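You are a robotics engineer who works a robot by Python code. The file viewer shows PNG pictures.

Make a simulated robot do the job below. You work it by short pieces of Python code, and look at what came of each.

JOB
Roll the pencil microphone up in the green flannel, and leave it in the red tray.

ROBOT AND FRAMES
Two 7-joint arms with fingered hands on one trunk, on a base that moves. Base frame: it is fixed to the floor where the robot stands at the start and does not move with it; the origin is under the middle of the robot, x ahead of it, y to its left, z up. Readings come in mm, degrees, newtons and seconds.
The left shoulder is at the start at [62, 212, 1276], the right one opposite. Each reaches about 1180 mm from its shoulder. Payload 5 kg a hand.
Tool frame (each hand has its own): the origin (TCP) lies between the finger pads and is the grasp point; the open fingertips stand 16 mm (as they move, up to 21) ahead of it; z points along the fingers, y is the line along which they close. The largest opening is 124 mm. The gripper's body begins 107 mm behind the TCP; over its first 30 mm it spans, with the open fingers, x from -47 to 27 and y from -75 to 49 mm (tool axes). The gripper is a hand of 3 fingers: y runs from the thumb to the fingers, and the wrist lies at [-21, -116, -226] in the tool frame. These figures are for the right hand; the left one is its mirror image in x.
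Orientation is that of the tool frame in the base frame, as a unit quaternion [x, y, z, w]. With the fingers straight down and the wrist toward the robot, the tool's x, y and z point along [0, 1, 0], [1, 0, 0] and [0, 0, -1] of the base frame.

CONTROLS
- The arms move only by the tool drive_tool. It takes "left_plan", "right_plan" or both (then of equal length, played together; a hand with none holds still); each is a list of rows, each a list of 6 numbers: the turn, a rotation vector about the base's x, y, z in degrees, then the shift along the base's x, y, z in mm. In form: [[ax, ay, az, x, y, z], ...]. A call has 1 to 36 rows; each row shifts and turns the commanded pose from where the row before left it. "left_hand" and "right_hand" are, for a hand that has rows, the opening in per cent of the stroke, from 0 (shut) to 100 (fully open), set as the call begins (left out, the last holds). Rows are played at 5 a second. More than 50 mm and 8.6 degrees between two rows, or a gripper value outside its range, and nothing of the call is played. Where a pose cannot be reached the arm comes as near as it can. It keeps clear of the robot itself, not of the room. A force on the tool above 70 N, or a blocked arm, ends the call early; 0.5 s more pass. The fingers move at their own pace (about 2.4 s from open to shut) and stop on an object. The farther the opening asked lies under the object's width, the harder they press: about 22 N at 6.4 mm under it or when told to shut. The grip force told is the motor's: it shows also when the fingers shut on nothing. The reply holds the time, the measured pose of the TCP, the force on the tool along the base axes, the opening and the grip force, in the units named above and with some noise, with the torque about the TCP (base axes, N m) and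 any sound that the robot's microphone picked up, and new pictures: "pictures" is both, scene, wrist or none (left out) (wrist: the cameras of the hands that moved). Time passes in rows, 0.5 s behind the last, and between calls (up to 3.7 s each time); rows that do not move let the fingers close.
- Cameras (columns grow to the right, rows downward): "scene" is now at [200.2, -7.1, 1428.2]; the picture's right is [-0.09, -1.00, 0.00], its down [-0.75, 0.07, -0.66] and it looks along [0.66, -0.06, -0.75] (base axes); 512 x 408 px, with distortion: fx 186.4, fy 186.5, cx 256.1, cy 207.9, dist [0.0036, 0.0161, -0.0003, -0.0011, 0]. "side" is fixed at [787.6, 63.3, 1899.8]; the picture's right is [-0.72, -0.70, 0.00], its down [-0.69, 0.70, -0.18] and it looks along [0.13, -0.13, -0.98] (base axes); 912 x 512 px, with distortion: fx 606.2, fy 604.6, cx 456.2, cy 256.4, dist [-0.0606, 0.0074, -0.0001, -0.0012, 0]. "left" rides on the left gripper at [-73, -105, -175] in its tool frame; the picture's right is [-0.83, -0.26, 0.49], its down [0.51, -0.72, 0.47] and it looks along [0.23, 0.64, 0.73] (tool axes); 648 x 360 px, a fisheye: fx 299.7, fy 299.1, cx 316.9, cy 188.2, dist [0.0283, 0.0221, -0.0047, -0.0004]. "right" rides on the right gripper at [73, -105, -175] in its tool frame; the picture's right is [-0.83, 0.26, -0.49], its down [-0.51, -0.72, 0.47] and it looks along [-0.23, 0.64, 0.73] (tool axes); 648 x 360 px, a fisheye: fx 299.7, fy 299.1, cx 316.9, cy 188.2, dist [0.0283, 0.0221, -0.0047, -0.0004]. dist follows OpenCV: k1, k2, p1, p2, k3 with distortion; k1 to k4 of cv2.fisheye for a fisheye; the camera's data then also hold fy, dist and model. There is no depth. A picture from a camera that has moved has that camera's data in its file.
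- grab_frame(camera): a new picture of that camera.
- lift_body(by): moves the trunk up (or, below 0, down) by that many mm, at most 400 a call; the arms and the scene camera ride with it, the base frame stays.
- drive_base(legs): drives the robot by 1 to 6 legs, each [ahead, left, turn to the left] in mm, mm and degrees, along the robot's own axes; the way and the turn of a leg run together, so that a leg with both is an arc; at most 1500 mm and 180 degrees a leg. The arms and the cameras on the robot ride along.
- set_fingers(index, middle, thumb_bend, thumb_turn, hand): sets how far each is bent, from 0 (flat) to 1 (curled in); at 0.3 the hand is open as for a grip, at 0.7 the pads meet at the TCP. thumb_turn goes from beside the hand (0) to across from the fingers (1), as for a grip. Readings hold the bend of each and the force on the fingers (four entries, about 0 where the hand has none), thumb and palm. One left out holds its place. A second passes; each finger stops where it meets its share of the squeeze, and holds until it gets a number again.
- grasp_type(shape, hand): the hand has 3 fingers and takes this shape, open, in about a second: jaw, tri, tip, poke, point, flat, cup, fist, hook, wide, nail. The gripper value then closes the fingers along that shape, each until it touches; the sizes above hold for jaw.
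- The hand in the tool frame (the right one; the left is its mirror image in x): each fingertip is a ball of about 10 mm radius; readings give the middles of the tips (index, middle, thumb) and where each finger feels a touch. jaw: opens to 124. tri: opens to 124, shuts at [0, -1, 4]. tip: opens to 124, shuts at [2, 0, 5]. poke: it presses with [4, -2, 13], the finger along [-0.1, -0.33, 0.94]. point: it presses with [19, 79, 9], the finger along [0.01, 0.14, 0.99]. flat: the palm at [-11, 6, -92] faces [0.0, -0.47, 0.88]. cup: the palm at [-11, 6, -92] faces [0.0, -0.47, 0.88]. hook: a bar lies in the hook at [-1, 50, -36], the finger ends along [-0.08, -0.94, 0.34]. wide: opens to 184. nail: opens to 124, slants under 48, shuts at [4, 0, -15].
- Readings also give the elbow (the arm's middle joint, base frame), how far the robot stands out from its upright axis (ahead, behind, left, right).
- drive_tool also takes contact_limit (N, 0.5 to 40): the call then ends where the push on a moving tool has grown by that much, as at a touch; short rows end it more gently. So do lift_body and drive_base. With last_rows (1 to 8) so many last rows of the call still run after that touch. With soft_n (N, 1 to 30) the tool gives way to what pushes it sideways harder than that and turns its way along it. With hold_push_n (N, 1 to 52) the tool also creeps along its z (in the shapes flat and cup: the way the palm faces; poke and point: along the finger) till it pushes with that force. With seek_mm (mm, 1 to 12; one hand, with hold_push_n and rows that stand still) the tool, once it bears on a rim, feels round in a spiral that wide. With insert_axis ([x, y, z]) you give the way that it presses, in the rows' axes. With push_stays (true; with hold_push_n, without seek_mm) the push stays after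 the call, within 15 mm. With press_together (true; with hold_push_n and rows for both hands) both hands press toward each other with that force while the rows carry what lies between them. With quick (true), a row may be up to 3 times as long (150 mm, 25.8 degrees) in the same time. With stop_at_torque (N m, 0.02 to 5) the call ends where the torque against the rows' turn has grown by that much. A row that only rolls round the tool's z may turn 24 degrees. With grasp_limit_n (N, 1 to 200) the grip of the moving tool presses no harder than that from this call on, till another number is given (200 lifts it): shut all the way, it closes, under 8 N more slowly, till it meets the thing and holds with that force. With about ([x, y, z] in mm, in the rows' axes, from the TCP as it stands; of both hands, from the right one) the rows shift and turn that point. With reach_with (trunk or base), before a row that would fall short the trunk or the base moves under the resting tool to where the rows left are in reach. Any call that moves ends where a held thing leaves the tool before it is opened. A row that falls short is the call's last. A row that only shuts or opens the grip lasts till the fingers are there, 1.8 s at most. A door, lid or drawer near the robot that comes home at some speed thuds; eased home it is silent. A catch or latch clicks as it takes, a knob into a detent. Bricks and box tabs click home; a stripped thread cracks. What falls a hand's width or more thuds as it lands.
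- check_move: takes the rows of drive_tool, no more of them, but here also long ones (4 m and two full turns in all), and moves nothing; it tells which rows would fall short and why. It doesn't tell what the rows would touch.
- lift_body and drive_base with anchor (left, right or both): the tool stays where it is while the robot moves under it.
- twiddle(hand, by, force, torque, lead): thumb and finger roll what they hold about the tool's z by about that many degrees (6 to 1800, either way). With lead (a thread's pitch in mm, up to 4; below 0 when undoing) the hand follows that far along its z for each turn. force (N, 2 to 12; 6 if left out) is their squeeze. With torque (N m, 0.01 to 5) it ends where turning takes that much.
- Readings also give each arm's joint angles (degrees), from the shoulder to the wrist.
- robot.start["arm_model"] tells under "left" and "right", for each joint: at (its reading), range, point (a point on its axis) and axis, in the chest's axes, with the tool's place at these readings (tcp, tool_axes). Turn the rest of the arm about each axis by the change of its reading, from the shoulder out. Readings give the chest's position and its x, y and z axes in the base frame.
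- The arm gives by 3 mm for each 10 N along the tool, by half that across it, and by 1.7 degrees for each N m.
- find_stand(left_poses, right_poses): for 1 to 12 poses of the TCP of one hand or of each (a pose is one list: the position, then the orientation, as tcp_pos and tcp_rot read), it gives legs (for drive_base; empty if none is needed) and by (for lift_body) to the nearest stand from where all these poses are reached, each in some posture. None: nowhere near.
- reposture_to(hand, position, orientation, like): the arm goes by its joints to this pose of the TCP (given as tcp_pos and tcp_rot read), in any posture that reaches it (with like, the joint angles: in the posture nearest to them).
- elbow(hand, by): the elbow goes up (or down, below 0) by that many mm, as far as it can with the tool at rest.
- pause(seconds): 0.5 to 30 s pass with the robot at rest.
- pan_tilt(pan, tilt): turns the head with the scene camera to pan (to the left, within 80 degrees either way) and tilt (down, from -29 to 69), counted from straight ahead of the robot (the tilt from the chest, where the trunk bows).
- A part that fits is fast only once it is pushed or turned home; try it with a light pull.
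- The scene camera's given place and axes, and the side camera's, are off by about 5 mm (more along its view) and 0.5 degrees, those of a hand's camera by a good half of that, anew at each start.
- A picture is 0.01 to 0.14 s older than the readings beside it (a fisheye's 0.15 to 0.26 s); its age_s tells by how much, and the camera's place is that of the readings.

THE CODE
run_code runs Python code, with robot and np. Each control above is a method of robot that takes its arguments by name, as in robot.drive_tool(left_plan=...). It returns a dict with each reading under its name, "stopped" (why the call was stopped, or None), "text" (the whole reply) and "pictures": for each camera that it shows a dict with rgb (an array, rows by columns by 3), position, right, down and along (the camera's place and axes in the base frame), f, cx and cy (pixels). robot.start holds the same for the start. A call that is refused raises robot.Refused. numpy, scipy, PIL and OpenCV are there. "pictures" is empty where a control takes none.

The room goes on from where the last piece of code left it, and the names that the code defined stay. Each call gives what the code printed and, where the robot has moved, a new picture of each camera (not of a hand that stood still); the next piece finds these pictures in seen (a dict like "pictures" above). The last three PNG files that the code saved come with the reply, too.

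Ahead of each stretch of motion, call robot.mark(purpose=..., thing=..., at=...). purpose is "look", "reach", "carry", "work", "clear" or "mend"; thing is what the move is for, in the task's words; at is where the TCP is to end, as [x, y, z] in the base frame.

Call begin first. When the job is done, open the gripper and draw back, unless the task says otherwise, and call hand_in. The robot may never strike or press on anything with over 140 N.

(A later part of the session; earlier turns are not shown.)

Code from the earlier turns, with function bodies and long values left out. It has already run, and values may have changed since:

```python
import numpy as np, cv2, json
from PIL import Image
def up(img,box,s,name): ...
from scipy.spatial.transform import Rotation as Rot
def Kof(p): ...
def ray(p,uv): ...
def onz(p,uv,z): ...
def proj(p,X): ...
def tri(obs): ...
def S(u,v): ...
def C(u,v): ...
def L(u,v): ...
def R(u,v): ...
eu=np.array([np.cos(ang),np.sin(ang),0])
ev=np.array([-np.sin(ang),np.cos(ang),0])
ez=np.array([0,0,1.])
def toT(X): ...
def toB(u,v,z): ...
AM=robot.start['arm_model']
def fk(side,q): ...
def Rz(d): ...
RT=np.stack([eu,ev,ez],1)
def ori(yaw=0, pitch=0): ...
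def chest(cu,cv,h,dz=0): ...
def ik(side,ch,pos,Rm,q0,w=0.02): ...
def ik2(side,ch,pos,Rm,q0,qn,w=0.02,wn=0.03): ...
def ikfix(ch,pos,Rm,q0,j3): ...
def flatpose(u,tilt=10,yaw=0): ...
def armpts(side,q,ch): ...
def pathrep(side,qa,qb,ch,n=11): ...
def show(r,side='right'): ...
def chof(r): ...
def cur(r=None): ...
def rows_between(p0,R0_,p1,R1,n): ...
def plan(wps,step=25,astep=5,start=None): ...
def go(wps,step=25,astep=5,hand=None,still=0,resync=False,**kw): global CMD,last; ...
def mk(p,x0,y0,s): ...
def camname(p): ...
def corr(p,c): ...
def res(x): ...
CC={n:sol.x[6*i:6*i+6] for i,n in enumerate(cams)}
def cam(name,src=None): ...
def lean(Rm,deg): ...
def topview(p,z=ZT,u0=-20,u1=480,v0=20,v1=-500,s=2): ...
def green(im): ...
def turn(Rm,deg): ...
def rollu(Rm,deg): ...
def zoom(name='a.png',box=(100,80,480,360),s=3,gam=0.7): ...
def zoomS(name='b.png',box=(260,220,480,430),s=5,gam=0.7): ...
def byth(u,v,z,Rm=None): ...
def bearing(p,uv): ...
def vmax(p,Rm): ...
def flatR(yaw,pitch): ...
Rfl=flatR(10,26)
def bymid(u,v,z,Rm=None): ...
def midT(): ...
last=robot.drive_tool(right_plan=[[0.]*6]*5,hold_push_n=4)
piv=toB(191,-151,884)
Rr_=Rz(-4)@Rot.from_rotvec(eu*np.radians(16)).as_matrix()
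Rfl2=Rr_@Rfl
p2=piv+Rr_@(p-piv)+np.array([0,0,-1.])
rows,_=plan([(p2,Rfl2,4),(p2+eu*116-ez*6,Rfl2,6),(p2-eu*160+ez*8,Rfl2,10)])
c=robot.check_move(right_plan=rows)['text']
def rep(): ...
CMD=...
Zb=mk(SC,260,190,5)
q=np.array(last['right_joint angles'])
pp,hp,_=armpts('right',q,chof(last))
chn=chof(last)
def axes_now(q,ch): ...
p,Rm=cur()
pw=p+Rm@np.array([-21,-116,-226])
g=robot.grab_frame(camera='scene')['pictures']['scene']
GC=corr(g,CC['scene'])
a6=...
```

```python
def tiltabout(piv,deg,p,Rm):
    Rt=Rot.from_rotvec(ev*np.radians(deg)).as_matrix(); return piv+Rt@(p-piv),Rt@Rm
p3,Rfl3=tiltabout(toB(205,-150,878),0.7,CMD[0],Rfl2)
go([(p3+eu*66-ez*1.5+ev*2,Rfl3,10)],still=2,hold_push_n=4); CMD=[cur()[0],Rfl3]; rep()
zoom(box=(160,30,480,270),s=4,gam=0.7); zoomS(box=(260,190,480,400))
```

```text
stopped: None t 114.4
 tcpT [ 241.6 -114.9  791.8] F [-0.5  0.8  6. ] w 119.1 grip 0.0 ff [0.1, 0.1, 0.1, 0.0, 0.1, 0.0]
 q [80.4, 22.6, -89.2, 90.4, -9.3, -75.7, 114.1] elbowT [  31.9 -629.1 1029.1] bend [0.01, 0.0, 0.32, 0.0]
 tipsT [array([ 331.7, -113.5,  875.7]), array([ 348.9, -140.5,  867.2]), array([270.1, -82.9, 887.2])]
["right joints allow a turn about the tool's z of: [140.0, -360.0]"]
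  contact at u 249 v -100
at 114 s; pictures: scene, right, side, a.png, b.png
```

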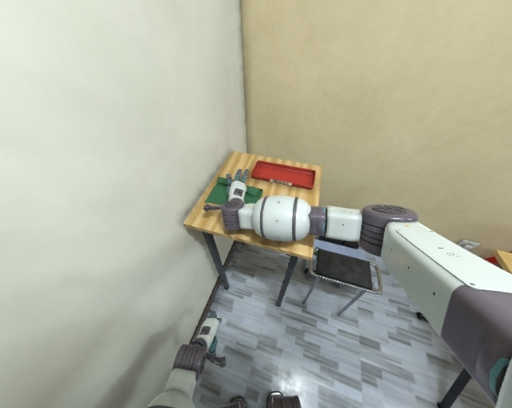

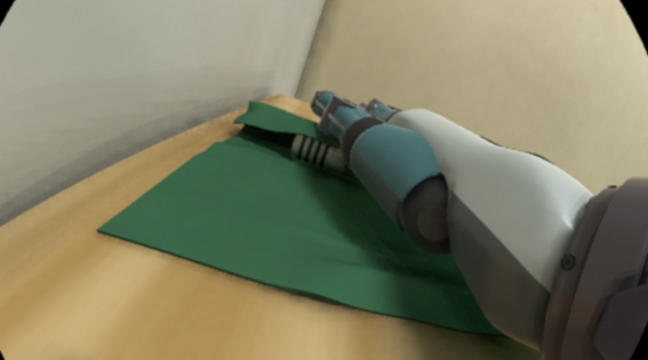

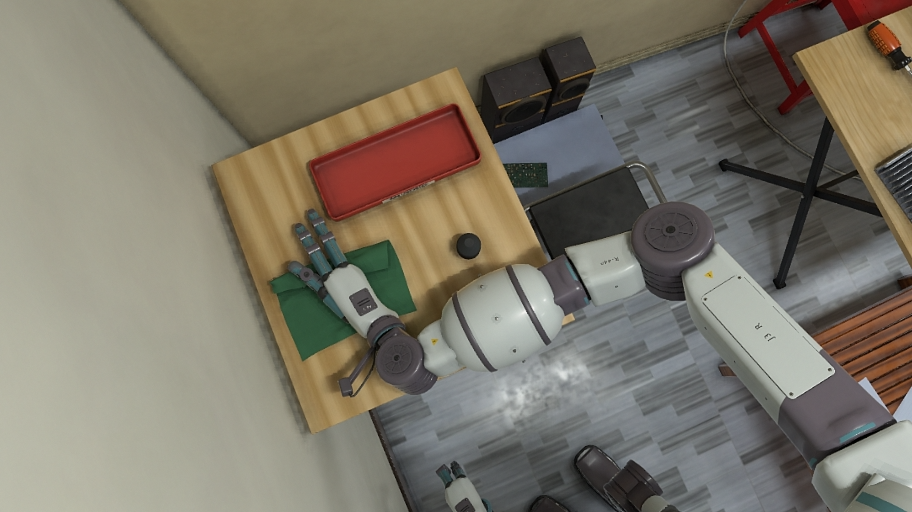

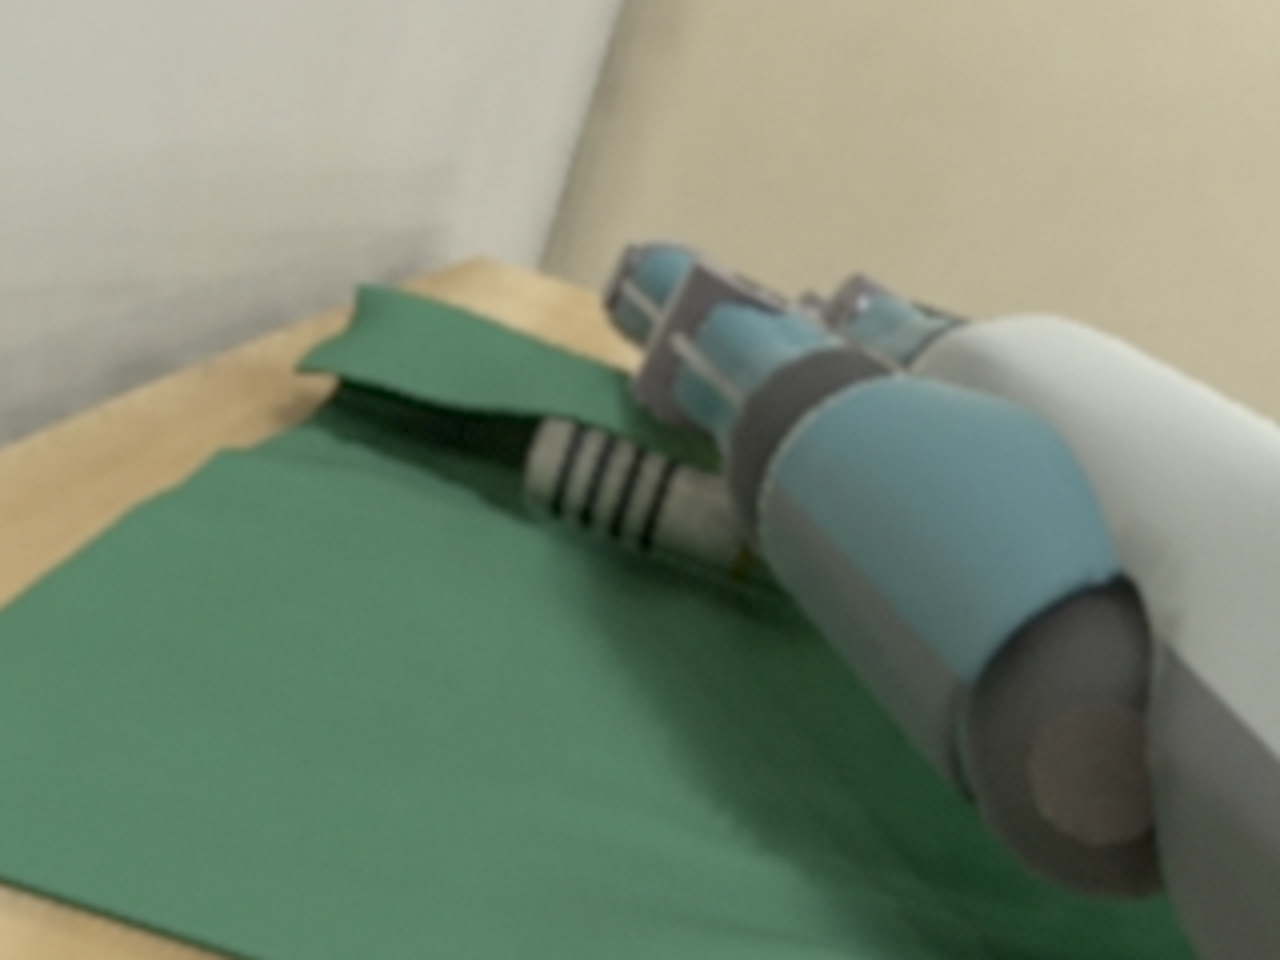

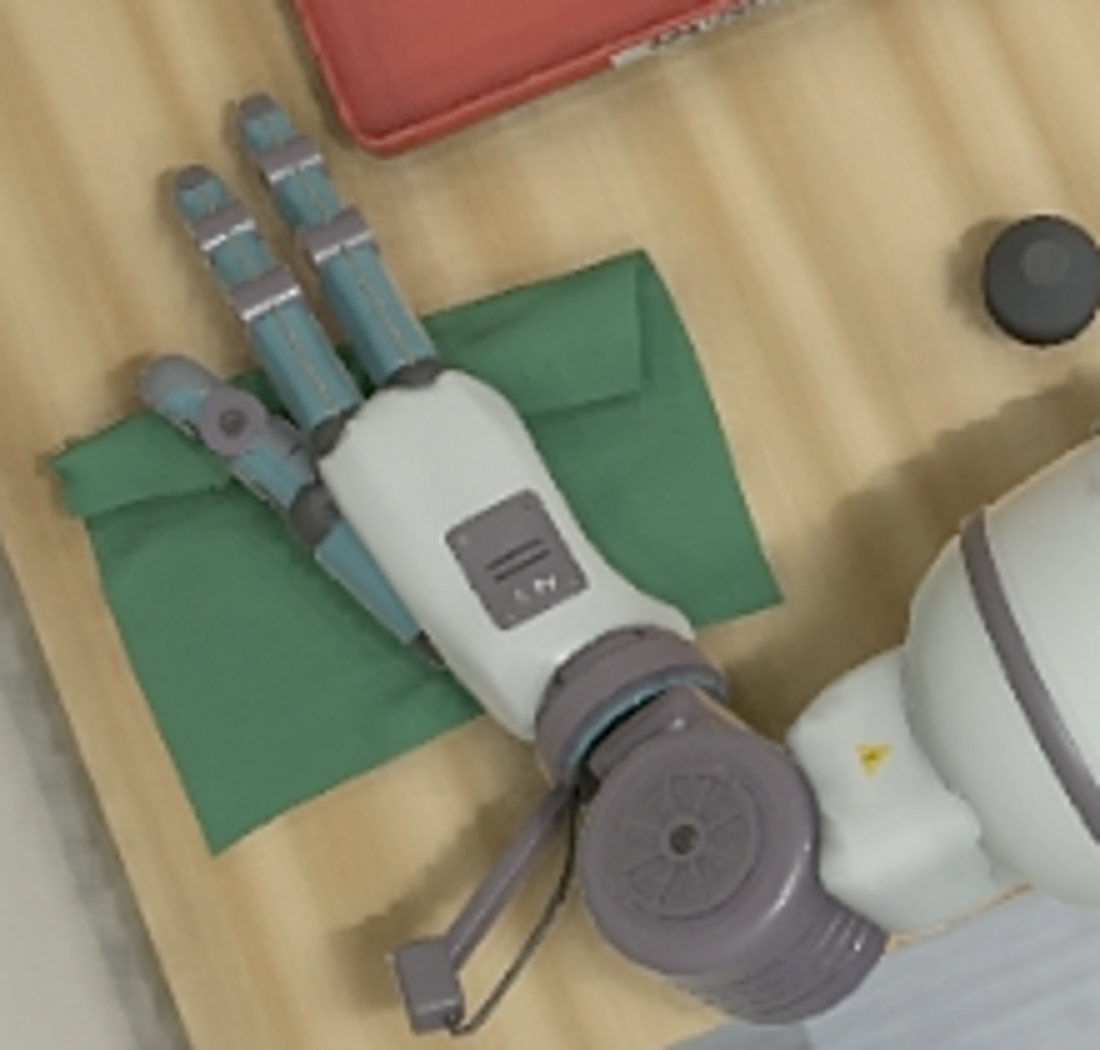

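```python
Zb=mk(SC,260,190,5)
for n,(uv,z) in dict(farL=((130,420),863),farR2=((440,312),863),farR=((635,250),863),leadR=((640,392),858),leadR2=((530,410),858)).items(): print(n,toT(onz(*Zb(*uv),z)))
a3=np.radians(-2.5); dr=np.cos(a3)*eu+np.sin(a3)*ev
robot.mark(purpose="work",thing="roll the pencil microphone up in the green flannel",at=(CMD[0]-dr*180+ez*8).round().tolist())
go([(CMD[0]-dr*56+ez*1.0,Rfl3,9)],still=1,hold_push_n=4); CMD=[cur()[0],Rfl3]; rep()
zoom(box=(160,30,480,270),s=4,gam=0.7); zoomS(box=(260,190,480,400))
```

```text
farL [274.8 -59.4 863. ]
farR2 [ 266.9 -172.6  863. ]
farR [ 260.1 -243.4  863. ]
leadR [ 213.7 -225.6  858. ]
leadR2 [ 223.2 -188.   858. ]
stopped: None t 116.7
 tcpT [ 187.  -113.9  792.5] F [-0.8 -0.2  4.7] w 119.1 grip 0.0 ff [0.1, 0.1, 0.0, 0.0, 0.0, 0.1]
 q [77.5, 22.1, -89.0, 95.9, -12.1, -82.0, 113.5] elbowT [  18.3 -629.2 1010.9] bend [0.01, 0.0, 0.7, 0.0]
 tipsT [array([ 276.9, -112.3,  876.6]), array([ 294.1, -140.6,  869.4]), array([216.4, -85. , 887.3])]
["right joints allow a turn about the tool's z of: [100.0, -360.0]"]
  contact at u 208 v -156
at 117 s; pictures: scene, right, side, a.png, b.png
```

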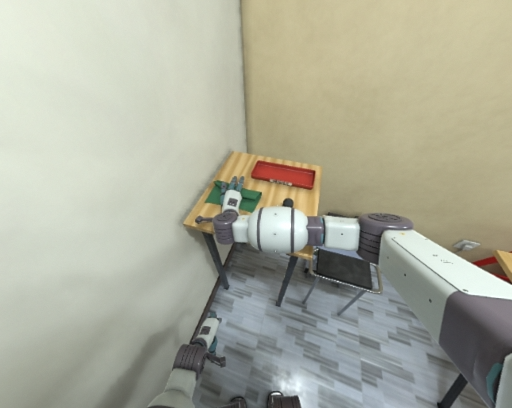

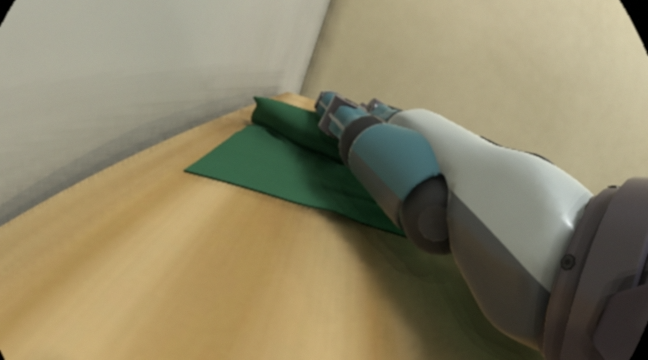

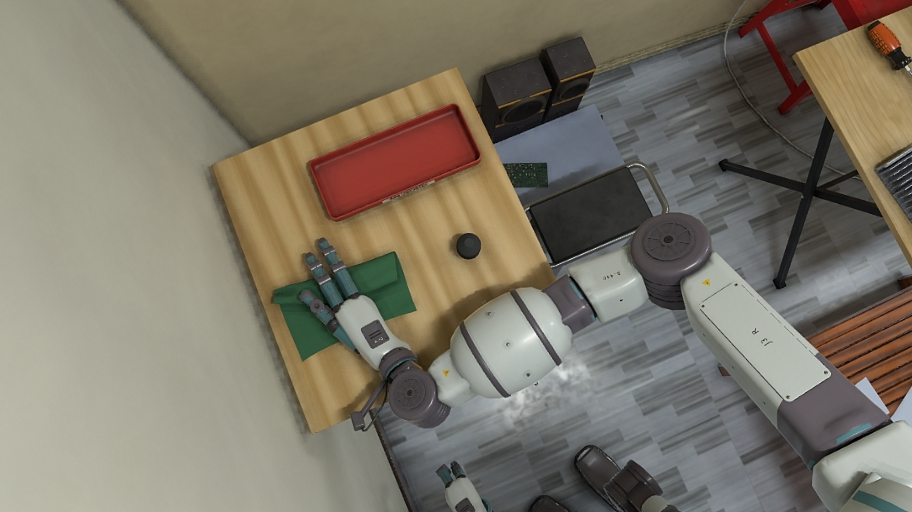

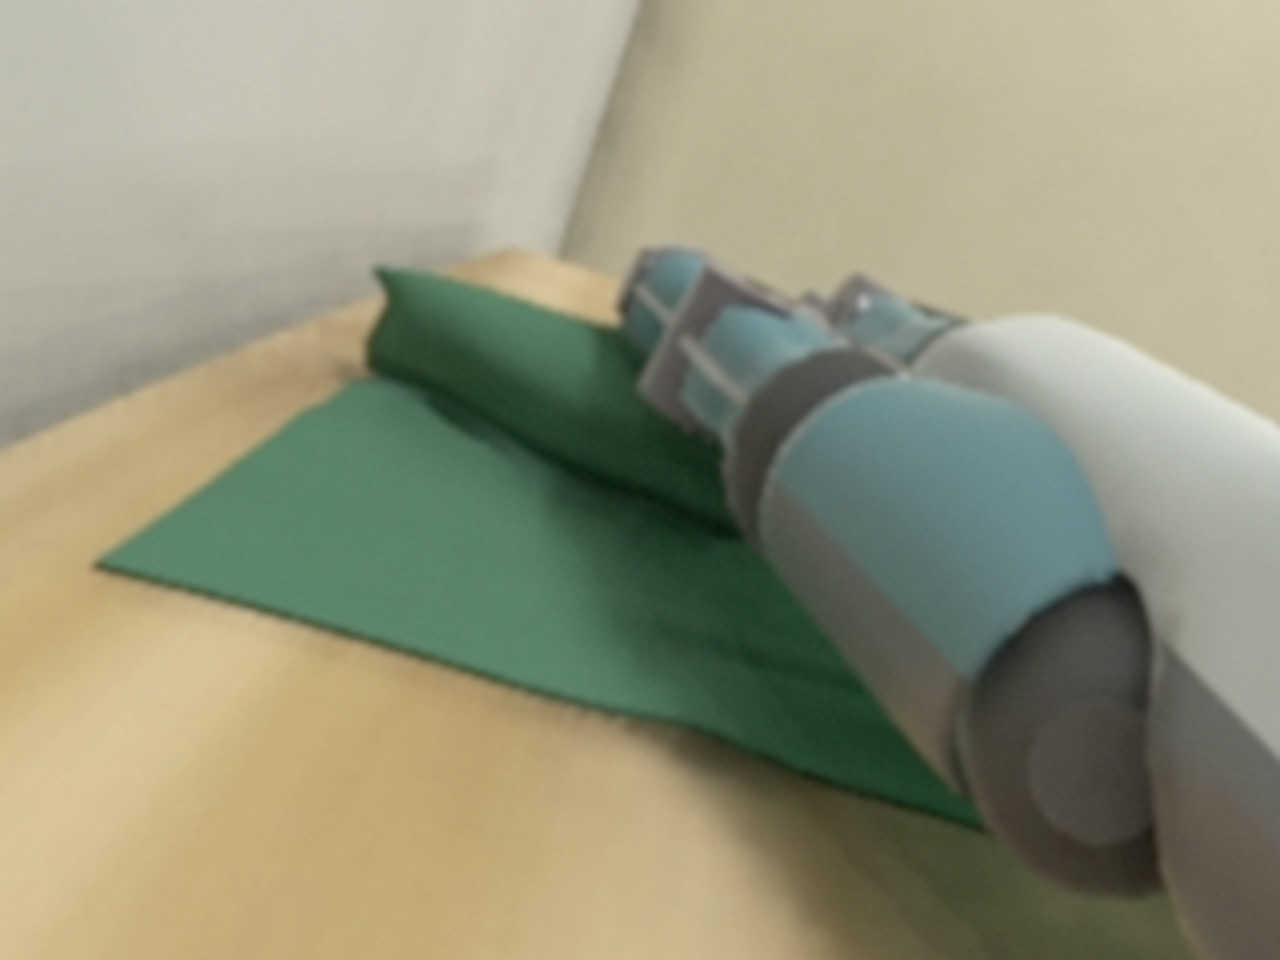

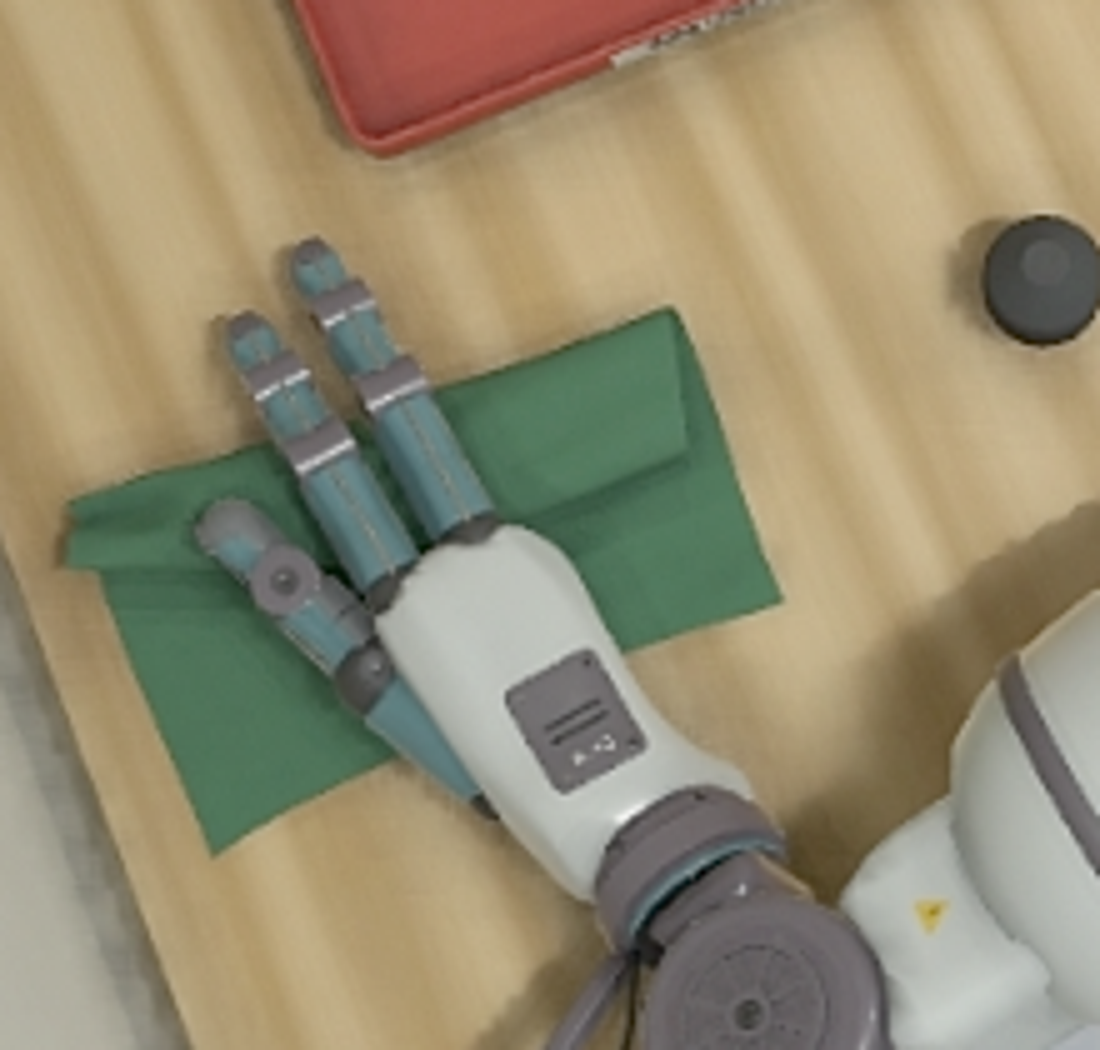

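```python
go([(CMD[0]-dr*60+ez*4.5,Rfl3,9)],still=1,hold_push_n=4); CMD=[cur()[0],Rfl3]; rep()
zoom(box=(160,30,480,270),s=4,gam=0.7); zoomS(box=(260,190,480,400))
```

```text
stopped: None t 119.4
 tcpT [ 125.5 -111.7  795.9] F [ 0.4 -0.6  3.5] w 119.1 grip 0.1 ff [0.0, 0.0, 0.0, 0.0, 0.0, 0.0]
 q [74.6, 20.8, -89.1, 101.5, -15.2, -88.8, 112.4] elbowT [   5.  -623.7  988. ] bend [0.01, 0.01, 0.7, 0.0]
 tipsT [array([ 214.9, -109.8,  880.4]), array([ 231.8, -137.5,  870.8]), array([154.4, -82.5, 890.8])]
["right joints allow a turn about the tool's z of: [120.0, -360.0]"]
  contact at u 211 v -174
at 120 s; pictures: scene, right, side, a.png, b.png
```

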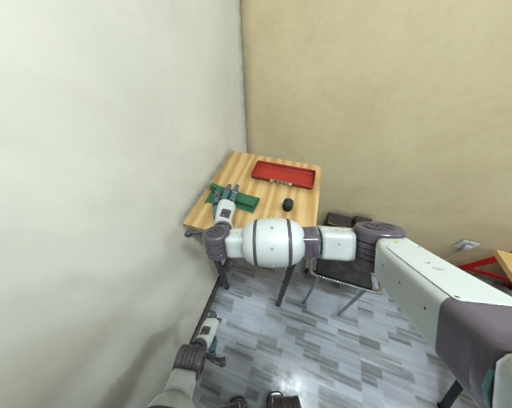

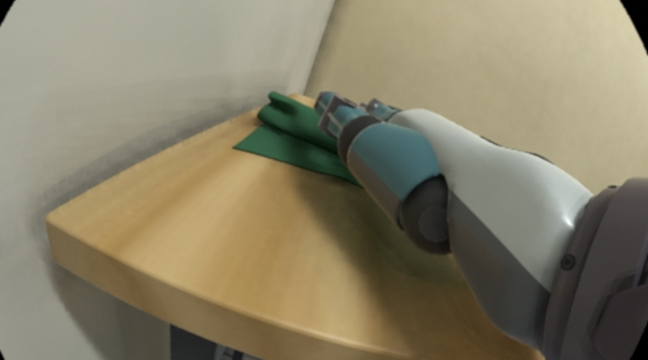

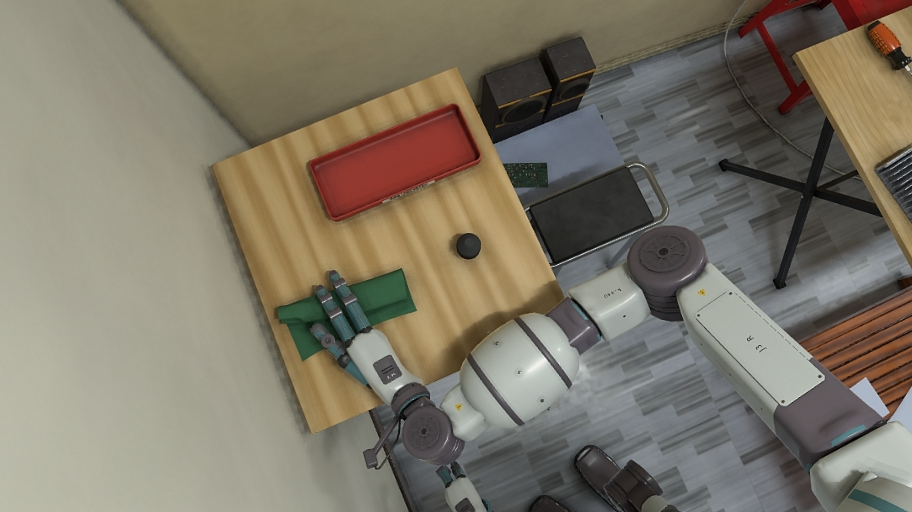

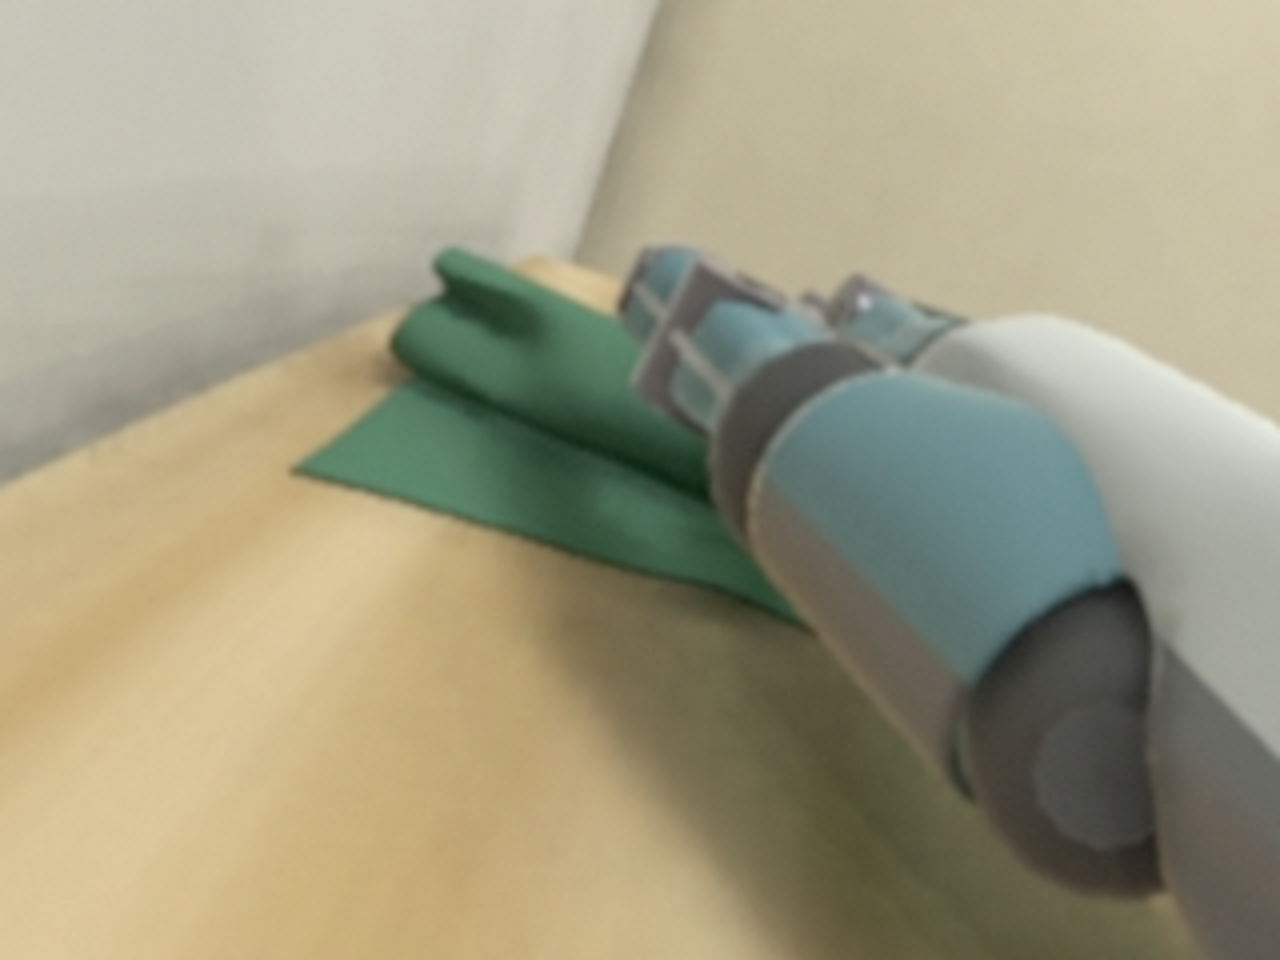

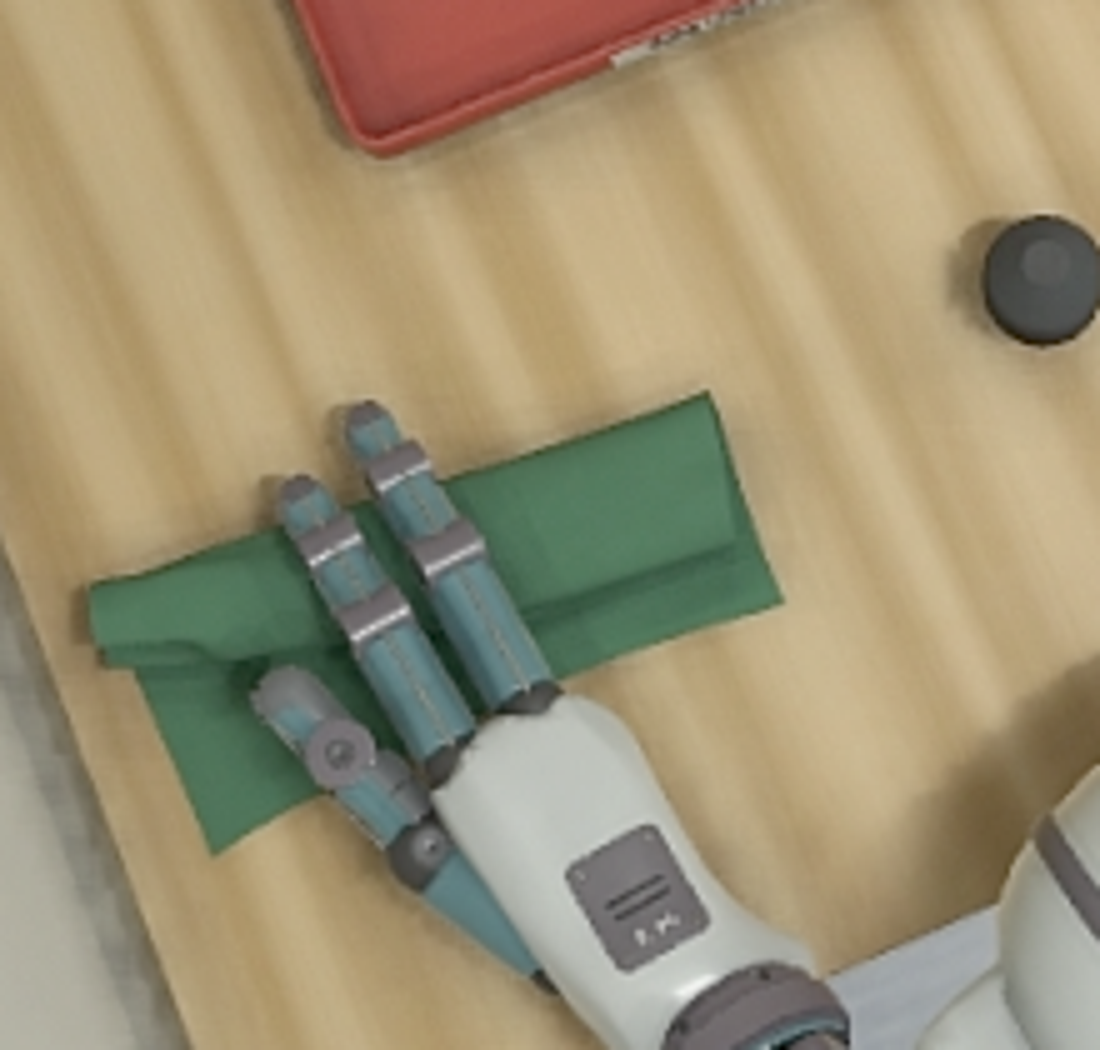

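```python
robot.mark(purpose="mend",thing="slack first turn of the green flannel: roll back to tuck it closer",at=(CMD[0]+dr*135-ez*5).round().tolist())
rows,_=plan([(CMD[0]+dr*60-ez*4,Rfl3,7),(CMD[0]+dr*145-ez*4.5,Rfl3,8)]); print(robot.check_move(right_plan=rows)['text'])
go([(CMD[0]+dr*60-ez*3.5,Rfl3,8),(CMD[0]+dr*126-ez*4,Rfl3,9)],still=1,hold_push_n=3.5); CMD=[cur()[0],Rfl3]; rep()
zoom(box=(160,30,480,270),s=4,gam=0.7); zoomS(box=(260,190,480,400))
```

```text
every row is in reach
right fingertips at the last pose, as now bent (base frame): [[1176.0, 68.0, 874.0], [1181.0, 35.0, 864.0], [1131.0, 115.0, 885.0]]
stopped: None t 124.2
 tcpT [ 250.4 -116.2  792.7] F [-0.2 -0.5  5.2] w 119.1 grip 0.1 ff [0.0, 0.0, 0.0, 0.0, 0.1, 0.0]
 q [76.4, 22.4, -83.2, 89.3, -12.0, -73.9, 110.0] elbowT [  18.4 -633.8 1006.3] bend [0.01, 0.0, 0.7, 0.0]
 tipsT [array([ 340.7, -115.5,  876.3]), array([ 358.2, -143.6,  868.5]), array([282.5, -87.9, 887.4])]
["right joints allow a turn about the tool's z of: [140.0, -360.0]"]
  contact at u 253 v -103
at 125 s; pictures: scene, right, side, a.png, b.png
```

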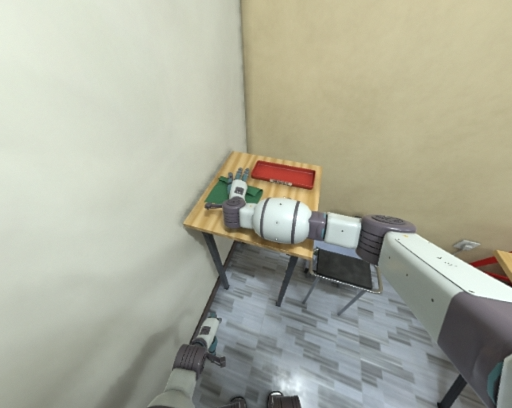

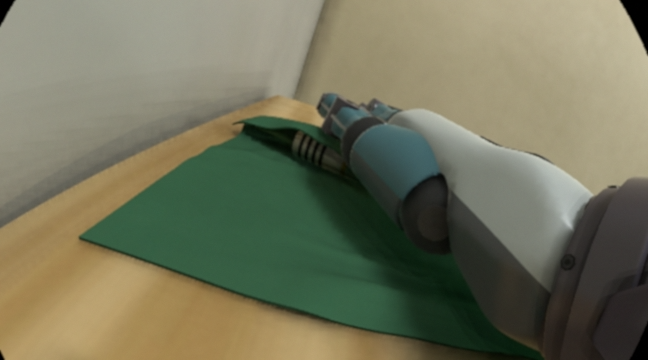

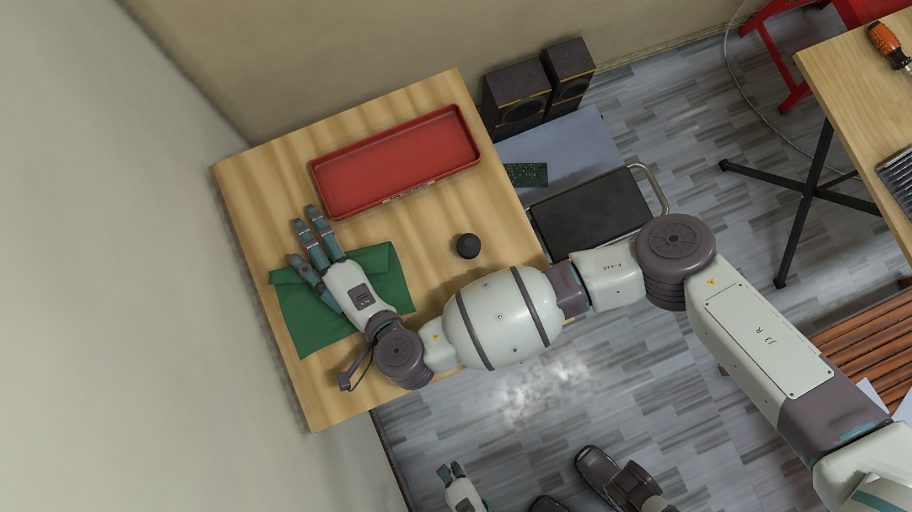

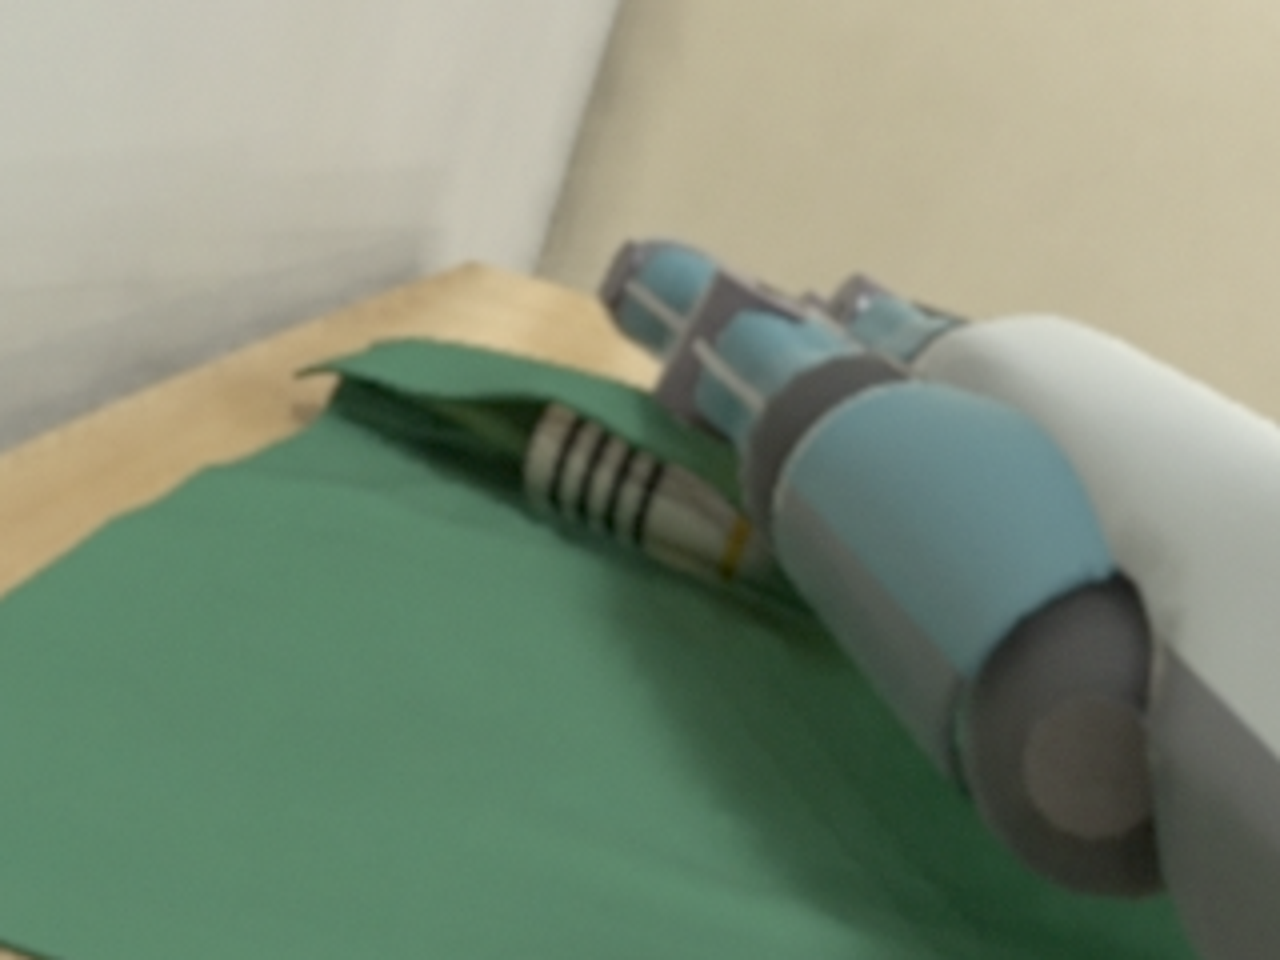

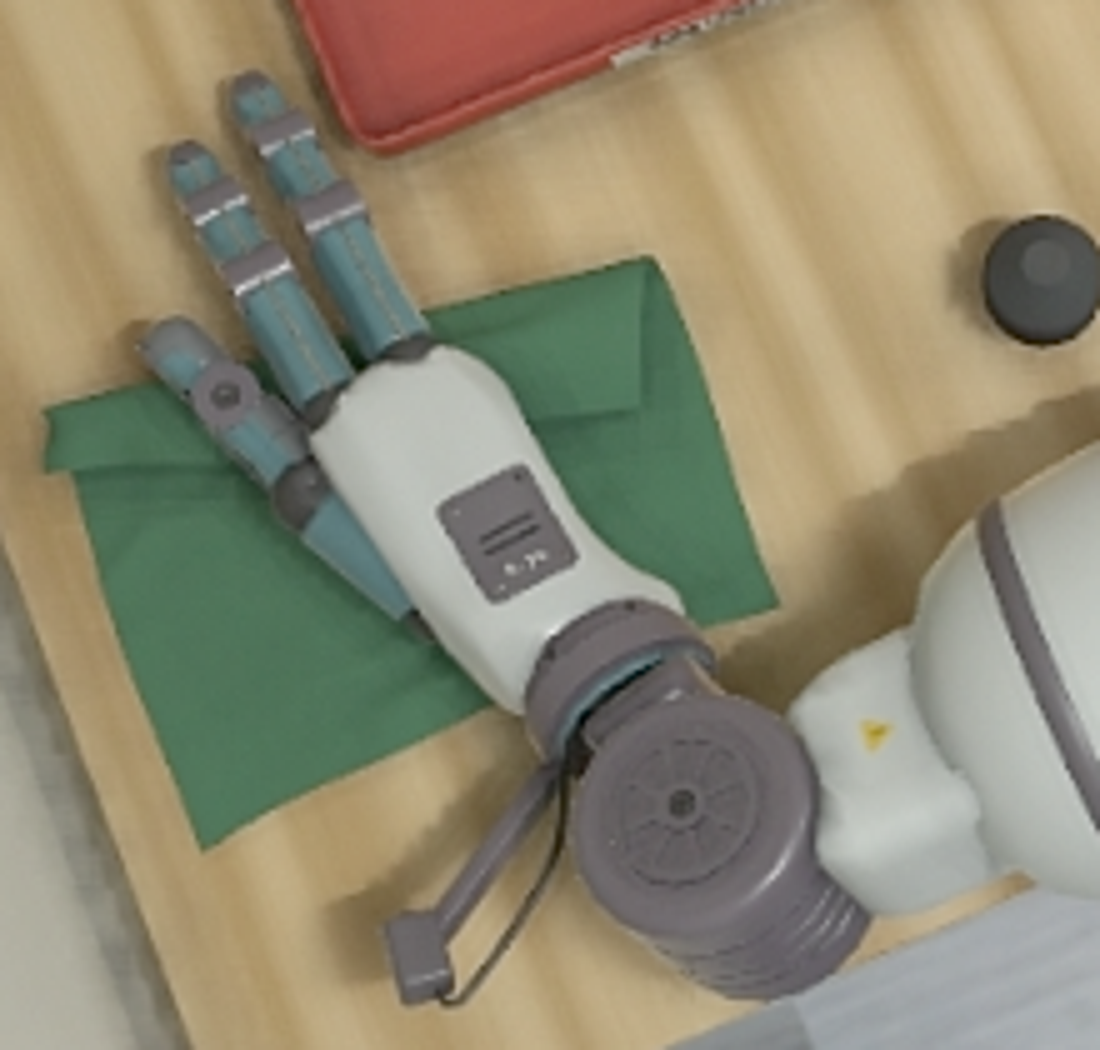

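```python
import inspect
zoom(box=(0,0,648,360),s=2); zoomS()
im=robot.grab_frame(camera='scene')['pictures']['scene']
up(im['rgb'],(128,100,384,304),4,'c.png')
show(last)
print(last['text'])
```

```text
stopped: None t 124.2
 tcpT [ 250.4 -116.2  792.7] F [-0.2 -0.5  5.2] w 119.1 grip 0.1 ff [0.0, 0.0, 0.0, 0.0, 0.1, 0.0]
 q [76.4, 22.4, -83.2, 89.3, -12.0, -73.9, 110.0] elbowT [  18.4 -633.8 1006.3] bend [0.01, 0.0, 0.7, 0.0]
 tipsT [array([ 340.7, -115.5,  876.3]), array([ 358.2, -143.6,  868.5]), array([282.5, -87.9, 887.4])]
time_s: 124.2
left_tcp_pos: [564.5, 240.0, 418.8]
left_tcp_rot: [0.734, 0.675, -0.059, -0.037]
left_ft_force: [-0.2, 0.2, -0.4]
left_moment: [0.03, -0.01, 0.03]
left_gripper_width: 123.7
left_grip_force: 0.0
left_shape: jaw
left_bend: [0.3, 0.3, 0.3, 0.97]
left_finger forces: [0.0, 0.1, 0.1, 0.0, 0.1, 0.0]
left_fingertips: [[-8.9, 70.7, 3.6], [15.9, 72.2, 4.9], [-0.2, -71.6, 2.0]]
left_joint angles: [-5.9, 9.2, -10.3, 99.5, -0.1, -39.7, 10.2]
left_elbow: [94.4, 361.0, 851.7]
right_tcp_pos: [1073.3, 108.7, 792.7]
right_tcp_rot: [0.788, 0.549, 0.257, 0.109]
right_ft_force: [-0.4, -0.4, 5.2]
right_moment: [0.09, -0.07, -0.06]
right_gripper_width: 119.1
right_grip_force: 0.1
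right_shape: flat
right_bend: [0.01, 0.0, 0.7, 0.0]
right_finger forces: [0.0, 0.0, 0.0, 0.0, 0.1, 0.0]
right_fingertips: [[15.3, 118.3, -30.3], [-15.5, 131.5, -24.3], [50.7, 70.5, -57.2]]
right_joint angles: [76.4, 22.4, -83.2, 89.3, -12.0, -73.9, 110.0]
right_elbow: [663.0, -282.9, 1006.3]
right joints allow a turn about the tool's z of: [140.0, -360.0]
trunk travel left (down, up): [-469.0, 95.0]
robot x, y, heading: [233.9, 80.3, -0.0]
stands out: [943.0, 260.0, 353.0, 442.0]
chest position: [276.2, 78.0, 1287.0]
chest axes: [[0.9165, -0.0001, -0.4], [0.0001, 1.0, 0.0001], [0.4, -0.0001, 0.9165]]
head pan, tilt: [-5.1, 48.8]
at 125 s; pictures: a.png, b.png, c.png
```

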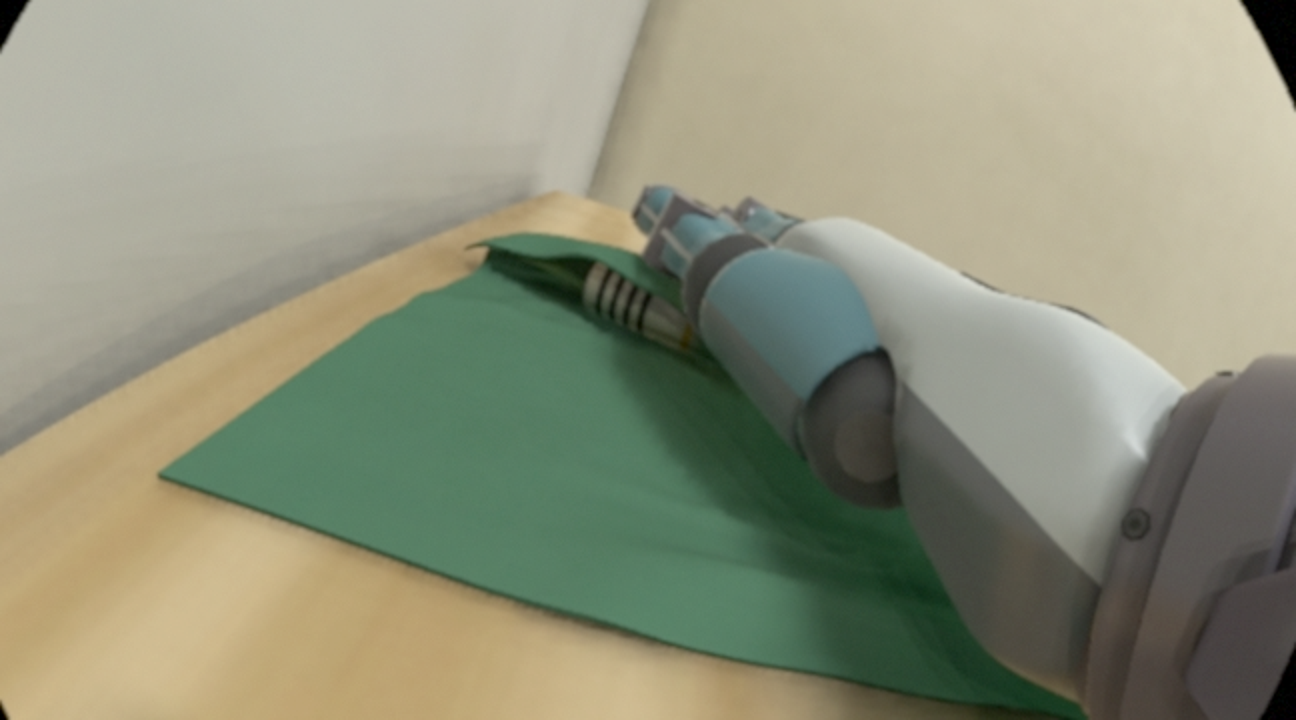

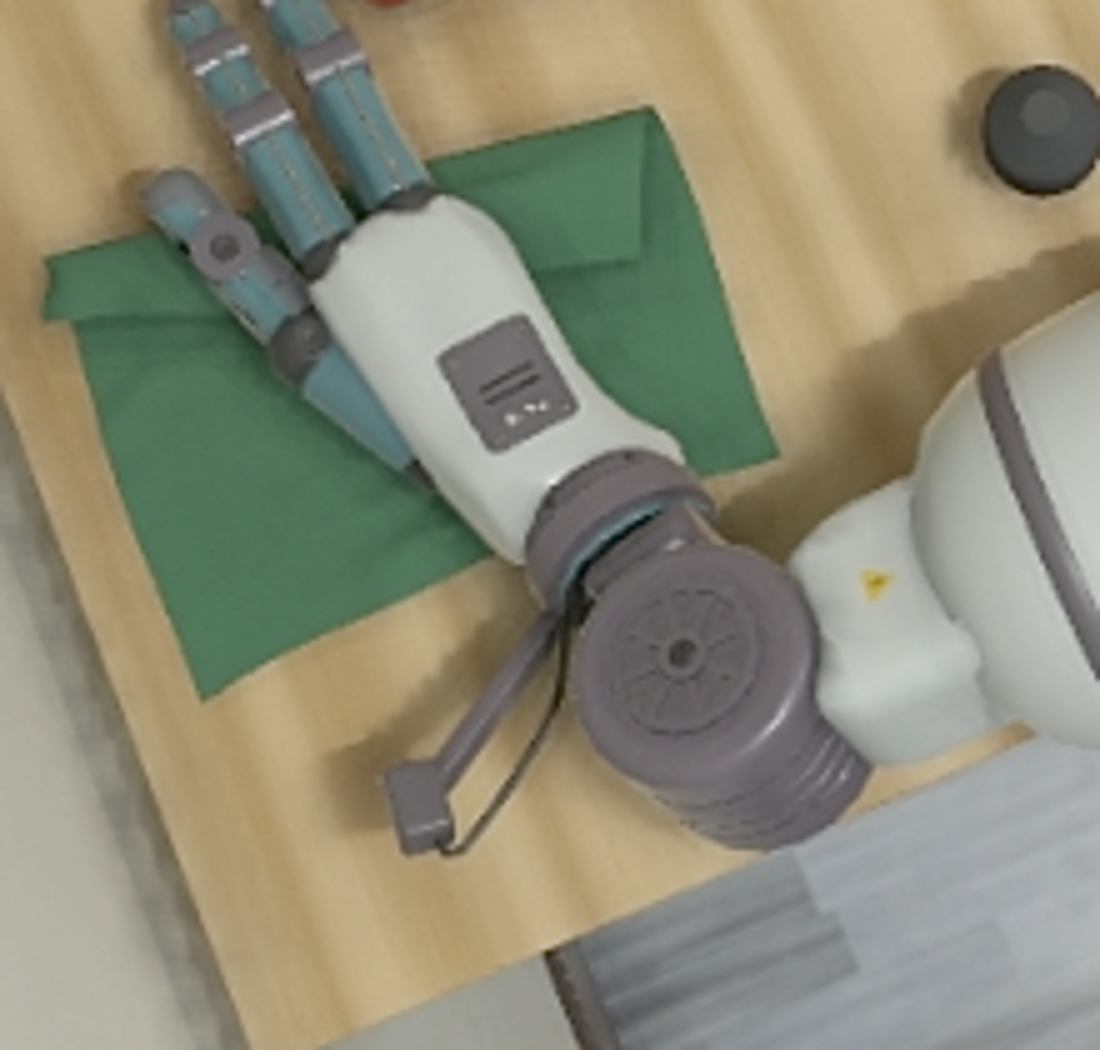

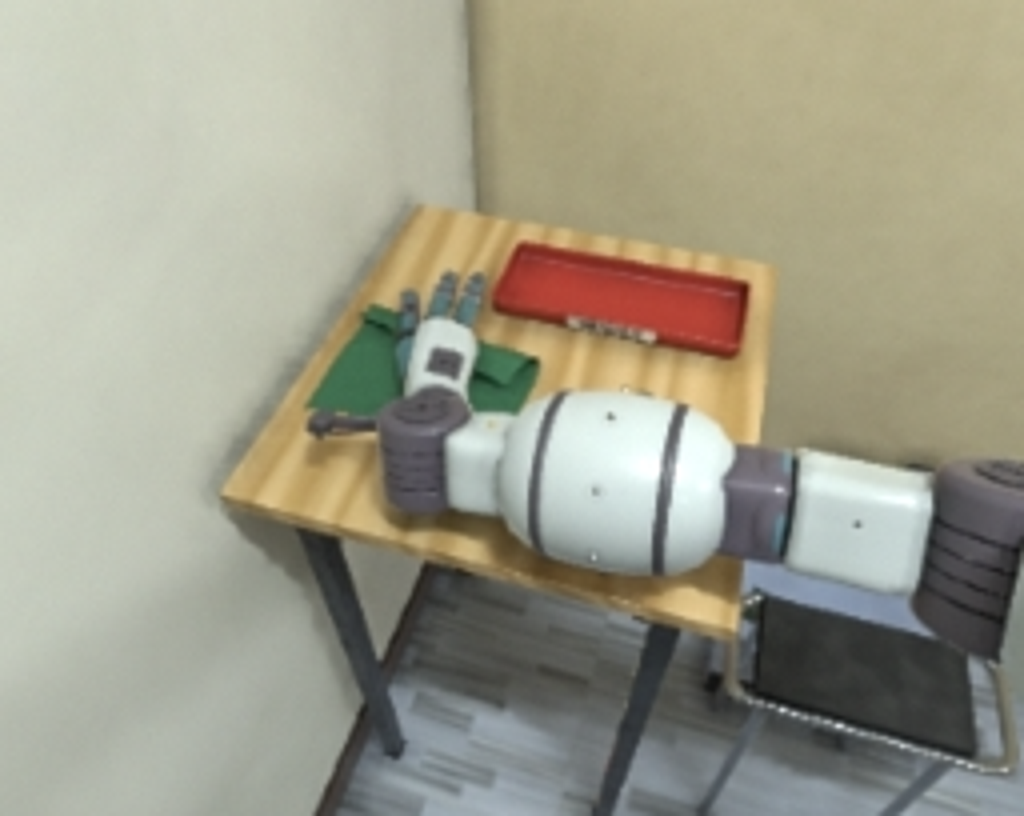

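```python
def gridview(cam_,z,u0,u1,v0,v1,s,name,gam=0.8):
    im,us,vs=topview(cam_,z,u0,u1,v0,v1,s)
    im=np.ascontiguousarray((255*(im/255.)**gam).astype(np.uint8))
    for u in range(int(np.ceil(u0/20))*20,u1,20):
        y=int((u1-u)*s); cv2.line(im,(0,y),(12,y),(255,255,0),1); cv2.putText(im,str(u),(14,y+4),0,0.4,(0,0,160),1)
        for v in range(int(np.ceil(v1/20))*20,v0,20):
            cv2.circle(im,(int((v0-v)*s),y),1,(255,255,0),-1)
    for v in range(int(np.ceil(v1/20))*20,v0,20):
        x=int((v0-v)*s); cv2.putText(im,str(v),(x-14,12),0,0.4,(0,0,160),1)
    from PIL import Image
    Image.fromarray(im).save(name)
gridview(SC,863,90,340,0,-280,4,'b.png')
zoom(box=(200,80,420,220),s=5)
print(Rfl3, dr@RT)
p,Rm=cur(); print([toT(p+Rm@np.array(t))-toT(p) for t in last['right_fingertips']])
```

```text
[[ 0.3  0.8  0.5]
 [ 0.9 -0.4  0.1]
 [ 0.3  0.5 -0.8]] [ 1. -0.  0.]
[array([90.3,  0.7, 83.6]), array([107.9, -27.4,  75.8]), array([32.2, 28.3, 94.7])]
at 125 s; pictures: b.png, a.png
```

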